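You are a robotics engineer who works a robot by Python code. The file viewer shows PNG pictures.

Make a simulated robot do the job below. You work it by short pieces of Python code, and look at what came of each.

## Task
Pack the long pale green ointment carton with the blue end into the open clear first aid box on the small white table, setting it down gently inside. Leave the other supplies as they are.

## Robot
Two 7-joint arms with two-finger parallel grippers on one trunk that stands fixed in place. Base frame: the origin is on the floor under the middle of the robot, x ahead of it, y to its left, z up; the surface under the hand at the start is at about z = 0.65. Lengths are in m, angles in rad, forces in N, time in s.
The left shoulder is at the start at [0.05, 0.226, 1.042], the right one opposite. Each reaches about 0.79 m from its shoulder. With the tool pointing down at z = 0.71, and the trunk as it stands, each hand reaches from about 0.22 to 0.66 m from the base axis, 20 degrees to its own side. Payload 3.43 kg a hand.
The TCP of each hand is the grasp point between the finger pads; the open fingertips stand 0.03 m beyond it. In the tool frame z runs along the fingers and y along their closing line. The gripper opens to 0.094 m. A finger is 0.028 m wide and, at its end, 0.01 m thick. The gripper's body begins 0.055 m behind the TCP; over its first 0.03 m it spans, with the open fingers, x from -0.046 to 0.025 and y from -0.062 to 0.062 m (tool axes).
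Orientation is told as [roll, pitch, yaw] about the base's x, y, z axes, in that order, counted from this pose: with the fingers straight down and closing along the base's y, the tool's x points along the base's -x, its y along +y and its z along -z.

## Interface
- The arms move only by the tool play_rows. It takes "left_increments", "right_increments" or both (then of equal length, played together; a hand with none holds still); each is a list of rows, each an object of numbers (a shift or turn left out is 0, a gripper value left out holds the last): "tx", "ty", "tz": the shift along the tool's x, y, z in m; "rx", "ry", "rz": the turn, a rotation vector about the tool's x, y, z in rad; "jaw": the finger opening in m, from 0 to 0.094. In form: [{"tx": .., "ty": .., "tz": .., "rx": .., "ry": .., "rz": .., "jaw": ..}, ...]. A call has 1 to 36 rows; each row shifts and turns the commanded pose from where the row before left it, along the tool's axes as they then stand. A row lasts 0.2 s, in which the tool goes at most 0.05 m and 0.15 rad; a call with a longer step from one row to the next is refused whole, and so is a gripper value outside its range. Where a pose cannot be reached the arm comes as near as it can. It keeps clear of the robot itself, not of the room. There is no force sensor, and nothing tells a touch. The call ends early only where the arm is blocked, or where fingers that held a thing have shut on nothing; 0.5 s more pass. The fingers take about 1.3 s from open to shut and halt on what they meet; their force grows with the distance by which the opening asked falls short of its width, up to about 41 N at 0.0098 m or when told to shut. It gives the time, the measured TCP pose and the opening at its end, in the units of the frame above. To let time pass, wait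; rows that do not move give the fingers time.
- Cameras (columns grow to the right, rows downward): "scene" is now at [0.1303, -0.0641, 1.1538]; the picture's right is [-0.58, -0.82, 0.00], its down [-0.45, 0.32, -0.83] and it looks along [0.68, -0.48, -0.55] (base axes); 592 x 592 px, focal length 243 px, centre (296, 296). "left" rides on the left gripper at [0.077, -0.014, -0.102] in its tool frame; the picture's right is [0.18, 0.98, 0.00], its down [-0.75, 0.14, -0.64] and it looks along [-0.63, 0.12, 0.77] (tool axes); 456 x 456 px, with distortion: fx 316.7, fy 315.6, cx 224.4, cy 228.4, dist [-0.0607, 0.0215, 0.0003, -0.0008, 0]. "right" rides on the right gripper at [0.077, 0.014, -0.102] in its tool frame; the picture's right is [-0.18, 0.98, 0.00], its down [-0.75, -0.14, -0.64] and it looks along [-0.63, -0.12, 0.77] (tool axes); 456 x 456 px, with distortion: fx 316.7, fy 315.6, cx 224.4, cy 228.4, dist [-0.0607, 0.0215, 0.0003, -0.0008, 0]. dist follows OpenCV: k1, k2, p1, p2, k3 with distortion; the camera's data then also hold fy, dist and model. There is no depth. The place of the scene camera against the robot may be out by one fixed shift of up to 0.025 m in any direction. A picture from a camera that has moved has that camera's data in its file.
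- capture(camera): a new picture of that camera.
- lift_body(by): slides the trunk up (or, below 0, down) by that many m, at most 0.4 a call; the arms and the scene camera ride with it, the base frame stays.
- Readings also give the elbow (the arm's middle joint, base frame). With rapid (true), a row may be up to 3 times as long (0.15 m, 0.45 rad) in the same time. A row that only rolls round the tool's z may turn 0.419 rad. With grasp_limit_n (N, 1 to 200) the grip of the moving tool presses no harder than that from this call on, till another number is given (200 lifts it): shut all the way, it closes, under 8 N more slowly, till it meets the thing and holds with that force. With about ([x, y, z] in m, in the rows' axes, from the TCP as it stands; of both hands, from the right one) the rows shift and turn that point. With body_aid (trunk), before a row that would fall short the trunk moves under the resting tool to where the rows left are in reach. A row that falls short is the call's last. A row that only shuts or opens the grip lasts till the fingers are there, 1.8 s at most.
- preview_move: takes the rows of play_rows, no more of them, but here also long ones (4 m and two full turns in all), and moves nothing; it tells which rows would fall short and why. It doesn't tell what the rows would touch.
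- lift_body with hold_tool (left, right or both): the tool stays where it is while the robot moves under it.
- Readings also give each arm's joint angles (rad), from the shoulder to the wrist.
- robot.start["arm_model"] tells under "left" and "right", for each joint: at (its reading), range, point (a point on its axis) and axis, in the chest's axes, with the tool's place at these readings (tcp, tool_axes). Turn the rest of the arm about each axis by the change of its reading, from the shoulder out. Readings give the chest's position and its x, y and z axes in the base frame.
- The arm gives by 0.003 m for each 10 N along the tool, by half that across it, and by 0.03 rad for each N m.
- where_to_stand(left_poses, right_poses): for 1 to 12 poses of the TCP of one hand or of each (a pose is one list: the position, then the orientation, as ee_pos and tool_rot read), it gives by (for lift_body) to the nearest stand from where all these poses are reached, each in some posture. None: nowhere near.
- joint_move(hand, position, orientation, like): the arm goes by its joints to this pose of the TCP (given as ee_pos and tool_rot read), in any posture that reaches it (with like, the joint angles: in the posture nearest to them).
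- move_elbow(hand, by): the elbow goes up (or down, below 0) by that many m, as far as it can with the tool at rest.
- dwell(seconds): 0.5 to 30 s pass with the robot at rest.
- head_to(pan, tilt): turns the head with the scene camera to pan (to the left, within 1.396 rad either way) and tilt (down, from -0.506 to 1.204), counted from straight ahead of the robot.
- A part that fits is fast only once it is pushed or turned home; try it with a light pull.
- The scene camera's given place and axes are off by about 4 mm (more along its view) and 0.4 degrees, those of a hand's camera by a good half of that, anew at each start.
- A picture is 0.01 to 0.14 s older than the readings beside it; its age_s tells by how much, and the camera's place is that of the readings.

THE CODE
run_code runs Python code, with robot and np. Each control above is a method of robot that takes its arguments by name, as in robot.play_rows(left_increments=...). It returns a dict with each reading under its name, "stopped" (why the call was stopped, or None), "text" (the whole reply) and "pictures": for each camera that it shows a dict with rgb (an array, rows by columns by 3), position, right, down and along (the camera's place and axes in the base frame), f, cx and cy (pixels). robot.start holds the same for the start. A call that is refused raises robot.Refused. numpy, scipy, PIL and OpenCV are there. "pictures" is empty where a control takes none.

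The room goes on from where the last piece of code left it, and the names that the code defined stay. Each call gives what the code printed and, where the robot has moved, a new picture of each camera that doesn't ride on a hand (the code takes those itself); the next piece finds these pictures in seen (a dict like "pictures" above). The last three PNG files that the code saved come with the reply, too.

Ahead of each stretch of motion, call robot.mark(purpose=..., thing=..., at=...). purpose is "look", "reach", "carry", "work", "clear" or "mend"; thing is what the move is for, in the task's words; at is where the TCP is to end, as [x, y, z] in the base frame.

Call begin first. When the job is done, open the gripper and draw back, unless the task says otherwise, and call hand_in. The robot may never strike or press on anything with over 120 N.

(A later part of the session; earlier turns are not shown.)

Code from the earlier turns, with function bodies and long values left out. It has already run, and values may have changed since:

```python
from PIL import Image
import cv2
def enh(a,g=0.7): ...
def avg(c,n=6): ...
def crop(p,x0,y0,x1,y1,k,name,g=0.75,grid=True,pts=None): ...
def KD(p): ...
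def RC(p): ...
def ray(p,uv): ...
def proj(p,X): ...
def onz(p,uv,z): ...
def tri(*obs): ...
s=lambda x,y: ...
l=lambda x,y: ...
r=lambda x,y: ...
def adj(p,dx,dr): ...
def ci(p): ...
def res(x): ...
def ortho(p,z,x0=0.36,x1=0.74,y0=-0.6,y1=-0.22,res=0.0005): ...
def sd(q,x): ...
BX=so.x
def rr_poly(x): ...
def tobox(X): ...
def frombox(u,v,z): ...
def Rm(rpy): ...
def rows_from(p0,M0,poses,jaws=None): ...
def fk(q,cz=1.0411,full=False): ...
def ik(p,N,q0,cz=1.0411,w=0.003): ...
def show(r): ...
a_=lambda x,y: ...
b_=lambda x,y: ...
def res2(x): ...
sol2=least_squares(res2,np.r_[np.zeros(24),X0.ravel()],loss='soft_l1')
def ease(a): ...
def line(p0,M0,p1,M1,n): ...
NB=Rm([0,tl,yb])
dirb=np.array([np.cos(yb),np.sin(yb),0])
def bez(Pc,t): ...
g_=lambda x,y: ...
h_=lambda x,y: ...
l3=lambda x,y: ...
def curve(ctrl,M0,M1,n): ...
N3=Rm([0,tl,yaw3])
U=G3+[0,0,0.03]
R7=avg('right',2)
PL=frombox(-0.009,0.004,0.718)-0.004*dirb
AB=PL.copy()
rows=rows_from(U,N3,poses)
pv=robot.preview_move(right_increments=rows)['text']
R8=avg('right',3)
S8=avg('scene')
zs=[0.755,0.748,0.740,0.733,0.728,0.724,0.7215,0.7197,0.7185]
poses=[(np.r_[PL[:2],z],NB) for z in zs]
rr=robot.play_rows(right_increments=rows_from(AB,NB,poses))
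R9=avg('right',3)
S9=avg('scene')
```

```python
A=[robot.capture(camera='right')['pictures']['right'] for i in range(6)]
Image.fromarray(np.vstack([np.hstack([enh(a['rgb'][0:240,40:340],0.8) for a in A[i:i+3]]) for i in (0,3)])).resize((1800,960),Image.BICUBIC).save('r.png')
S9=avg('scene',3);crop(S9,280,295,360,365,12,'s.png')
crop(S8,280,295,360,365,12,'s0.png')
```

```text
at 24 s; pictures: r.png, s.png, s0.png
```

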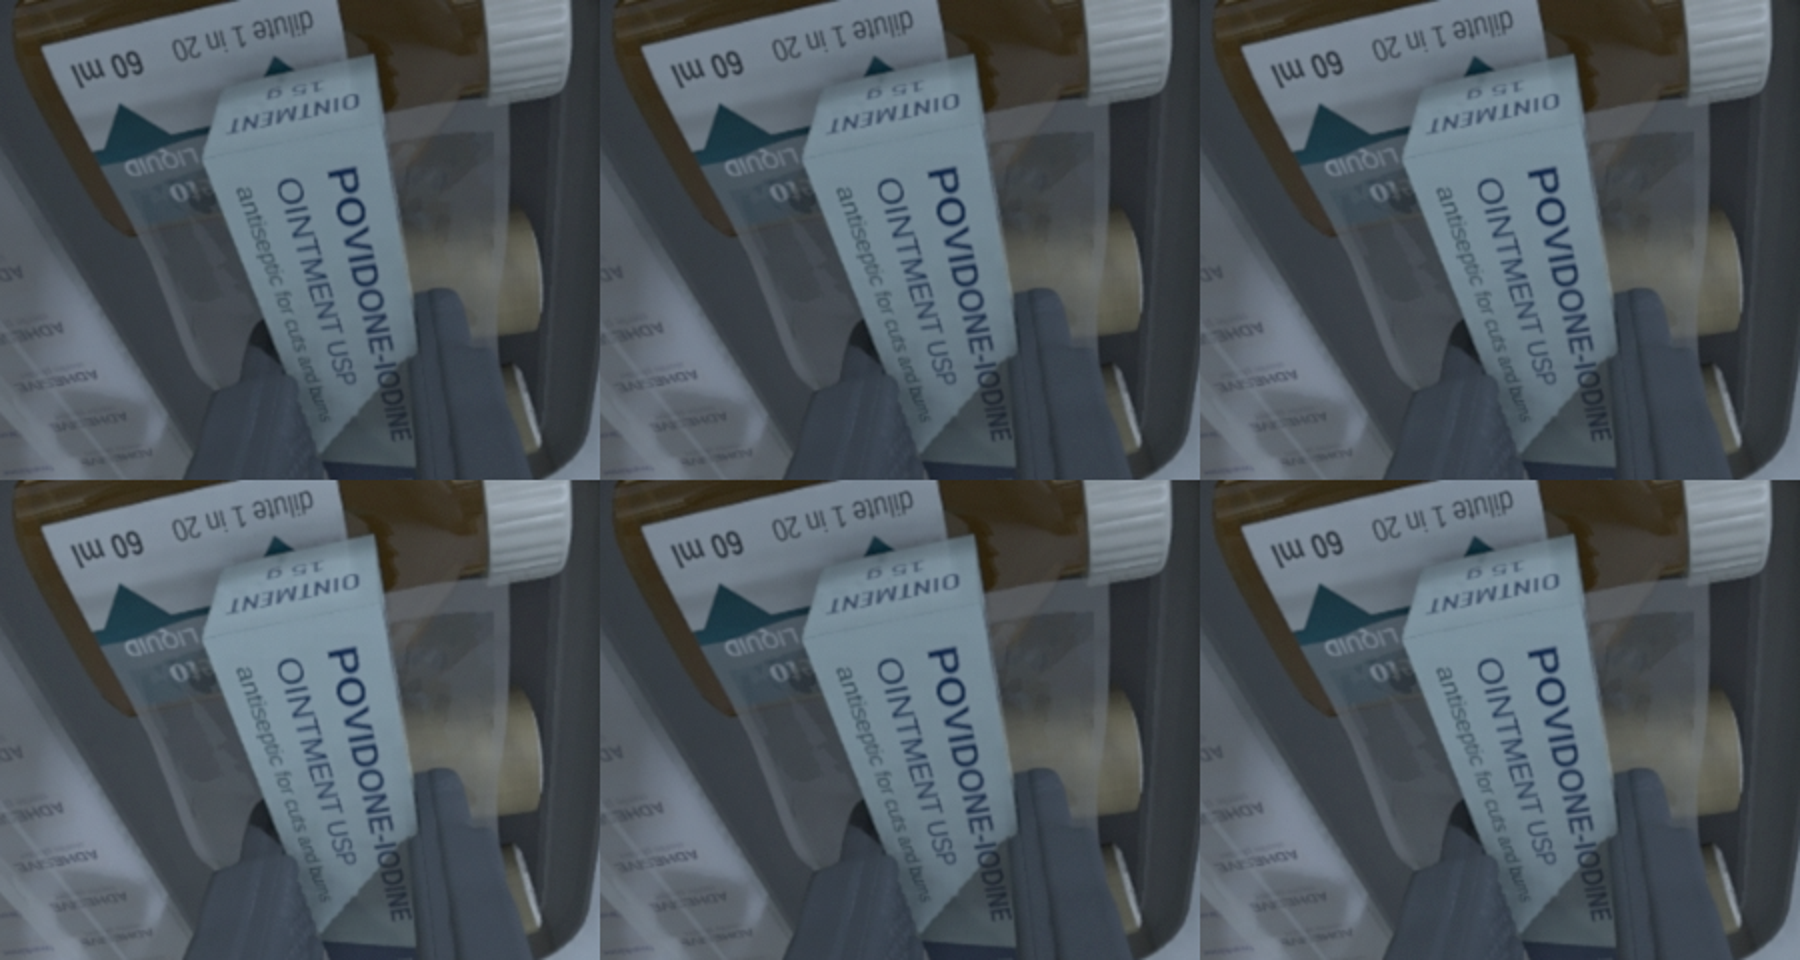

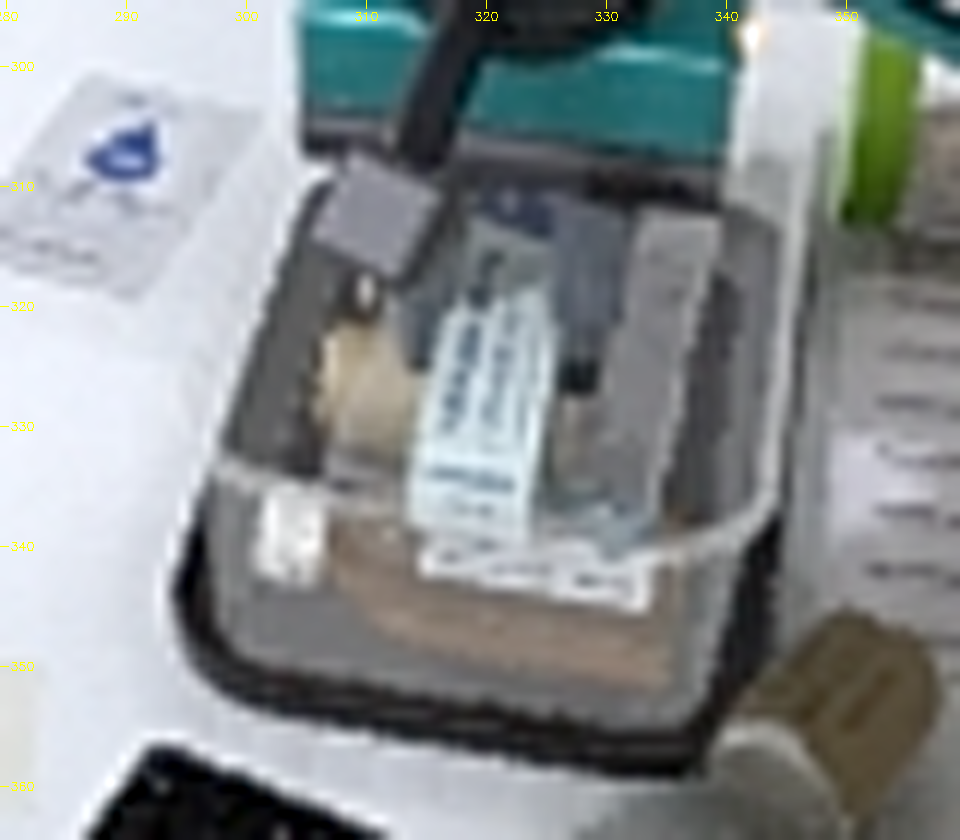

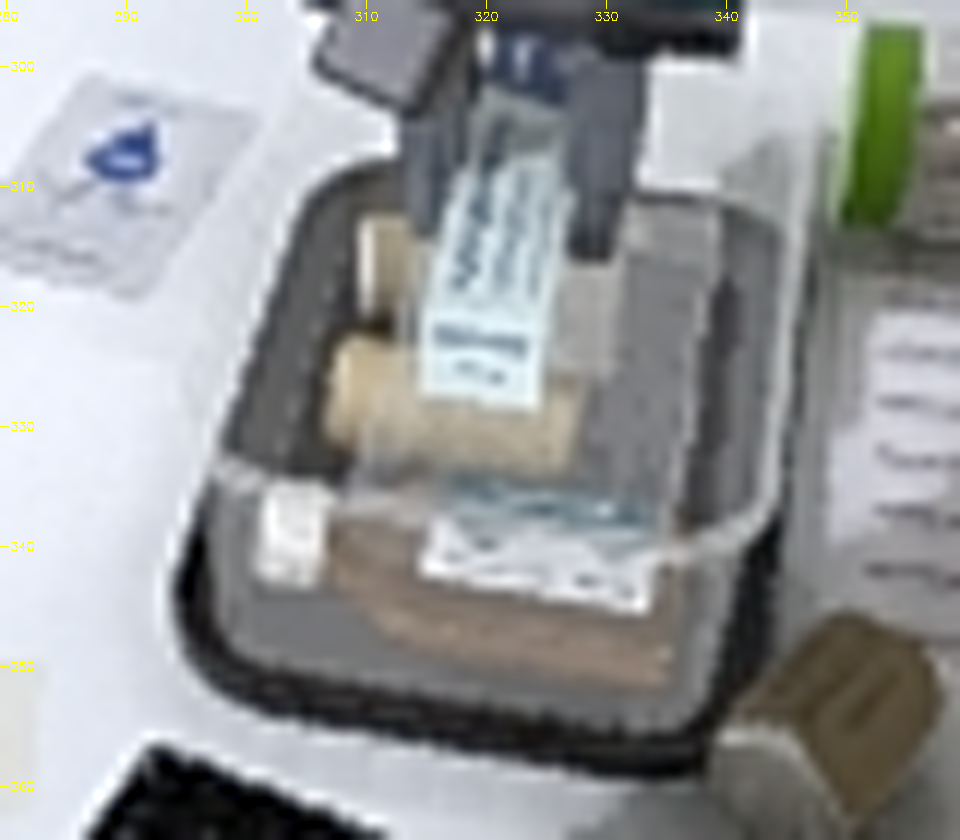

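```python
OUT=PL-0.14*NB[:,2]
robot.mark(purpose='clear',thing='ointment carton',at=[float(v) for v in OUT])
rr=robot.play_rows(right_increments=[{'jaw':0.05}]);show(rr)
assert rr['right_width']>0.045
R10=avg('right',1);crop(R10,0,0,456,300,2,'a.png',grid=False,g=0.9)
rr=robot.play_rows(right_increments=rows_from(PL,NB,line(PL,NB,OUT,NB,8)));show(rr)
R11=avg('right',3);crop(R11,0,0,456,300,3,'r.png',grid=False,g=0.9)
S11=avg('scene');crop(S11,255,285,385,385,9,'s.png')
```

```text
{'stopped': None, 't': 25.1, 'right_ee_pos': [0.5233, -0.43, 0.7181], 'right_tool_rot': [0.0, -0.214, -0.838], 'right_width': 0.0497, 'right_joint angles': [0.723, 0.824, -0.623, 1.311, 0.805, -1.538, 1.031], 'right_elbow': [0.2027, -0.4412, 0.8912], "right joints allow a turn about the tool's z of": [2.967, -4.189], 'chest position': [0.0001, -0.0, 1.0425]}
{'stopped': None, 't': 27.6, 'right_ee_pos': [0.5037, -0.4081, 0.8546], 'right_tool_rot': [0.0, -0.214, -0.838], 'right_width': 0.0497, 'right_joint angles': [0.927, 0.929, -0.623, 1.559, 0.96, -1.862, 1.143], 'right_elbow': [0.2137, -0.465, 0.9403], "right joints allow a turn about the tool's z of": [1.92, -4.189], 'chest position': [0.0002, 0.0001, 1.0426]}
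at 28 s; pictures: scene, a.png, r.png, s.png
```

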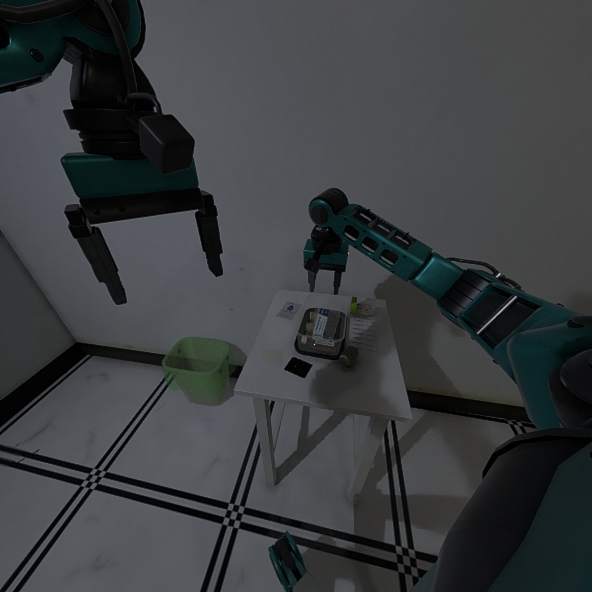

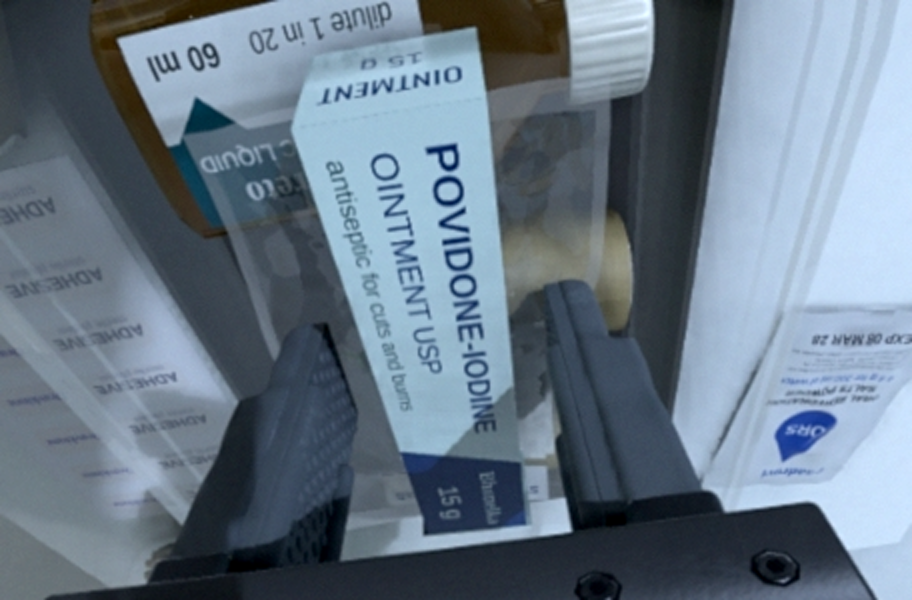

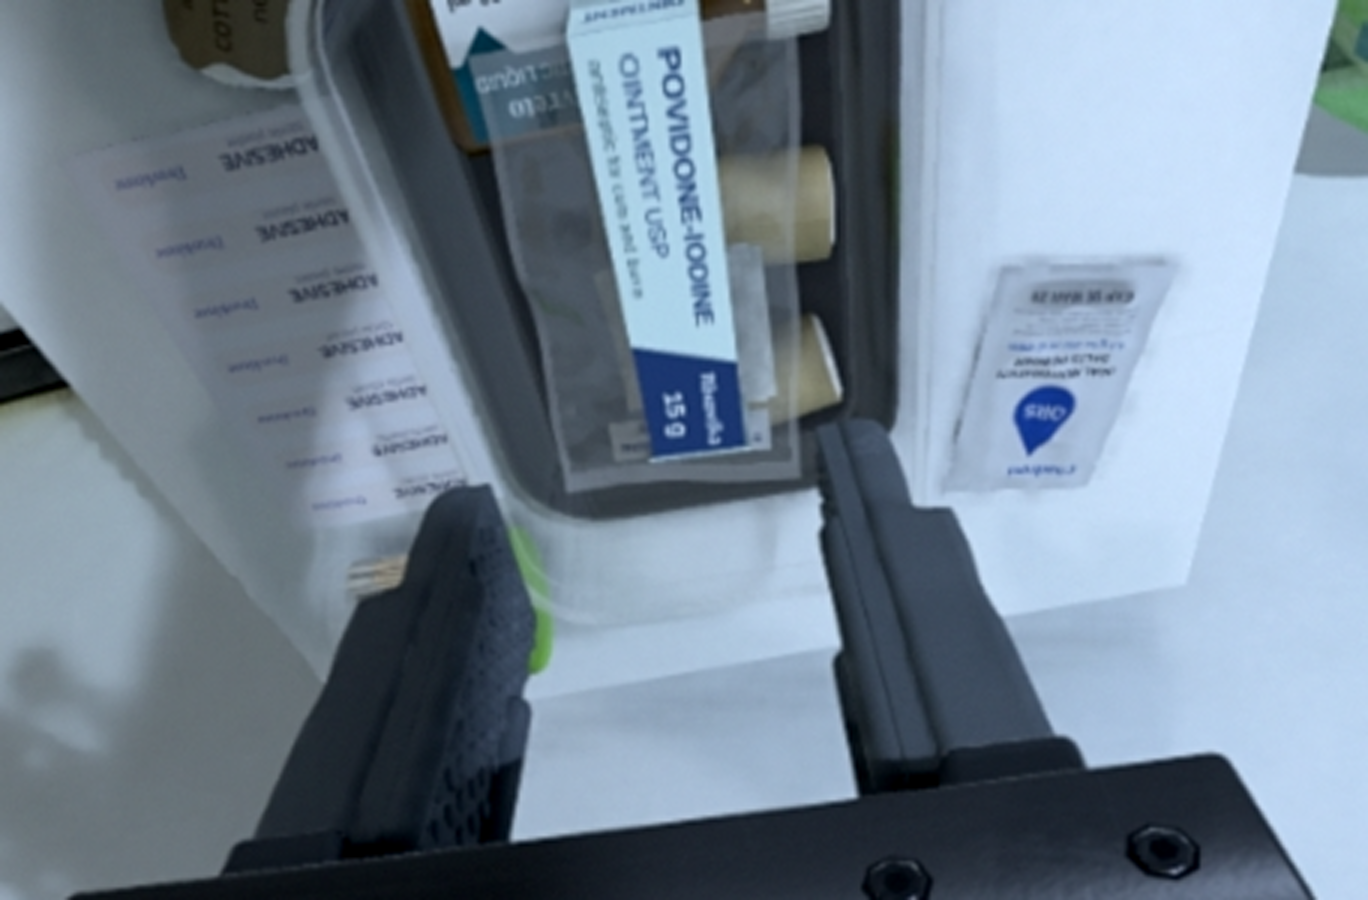

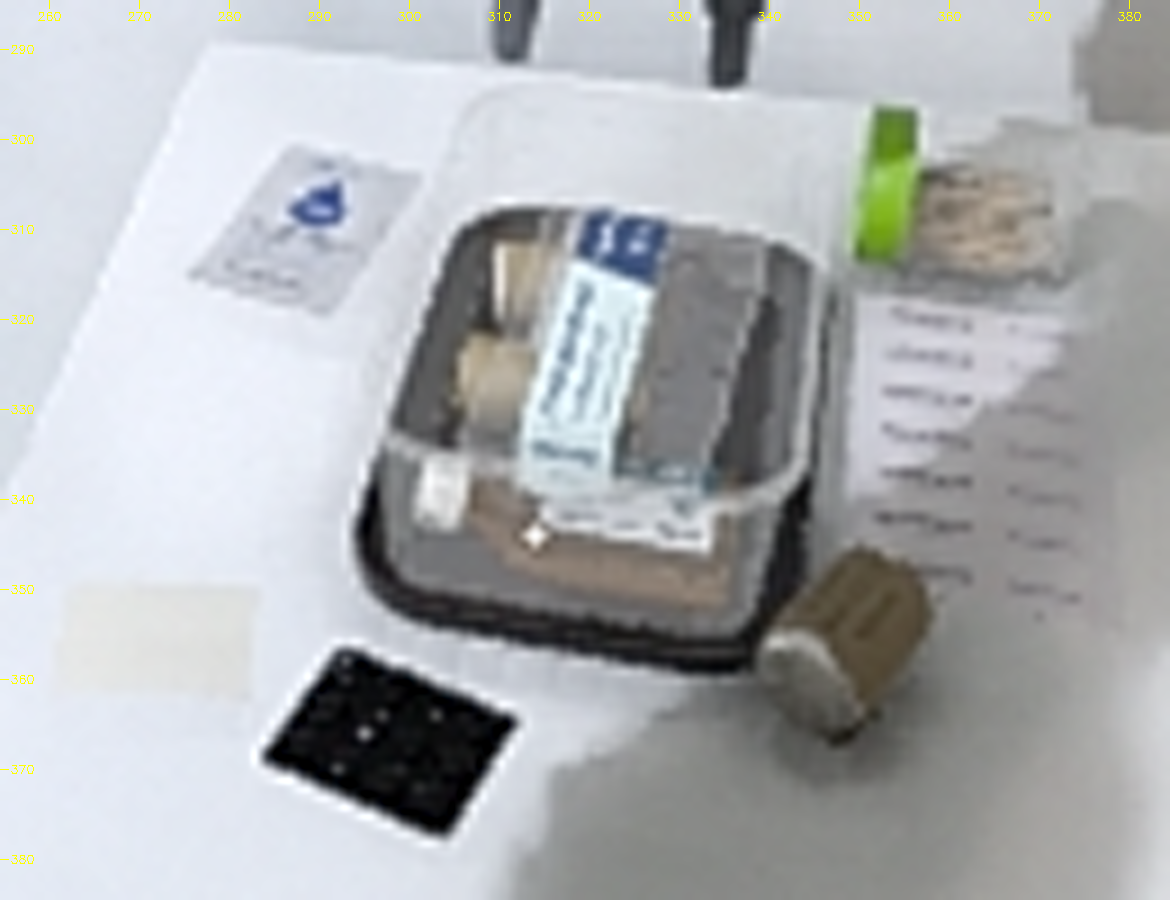

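```python
Sb=adj(S11,sol2.x[:3],sol2.x[3:6])
s_=lambda x,y:(Sb,(255+x/9-.5,285+y/9-.5)); k_=lambda x,y:(R11,(x/3-.5,y/3-.5))
Q=[]
for o in [[s_(586,210),k_(748,448)],[s_(670,220),k_(652,458)],[s_(618,432),k_(568,33)],[s_(523,420),k_(698,14)]]:
    X,e=tri(*o);Q.append(X);print(tobox(X),e)
print(np.linalg.norm(Q[0]-Q[1]),np.linalg.norm(Q[2]-Q[3]))
print('pack far right',tobox(onz(R11,k_(566,492)[1],0.683)),'near left',tobox(onz(R11,k_(798,9)[1],0.683)))
R12=avg('right',3);print(cv2.phaseCorrelate(R11['rgb'][:160,170:280].mean(2),R12['rgb'][:160,170:280].mean(2)))
```

```text
[0.0502 0.018  0.7013] [array([-0.,  0.]), array([-0.,  0.])]
[ 0.0442 -0.0114  0.7062] [array([-0.1,  0. ]), array([-0.1,  0.1])]
[-0.0728 -0.0073  0.7116] [array([-0.5,  0.1]), array([-2. ,  1.1])]
[-0.0706  0.0207  0.709 ] [array([-0.2, -0. ]), array([-1. ,  0.4])]
0.030361474500060912 0.028244312298010915
pack far right [ 0.0703 -0.0462  0.683 ] near left [-0.0599  0.0448  0.683 ]
((0.013811705834598342, -0.007517685589036205), 1.0077946879608732)
at 28 s; pictures: none, as the robot has not moved
```

Request:
hand_in()

```text
Handed in.
```

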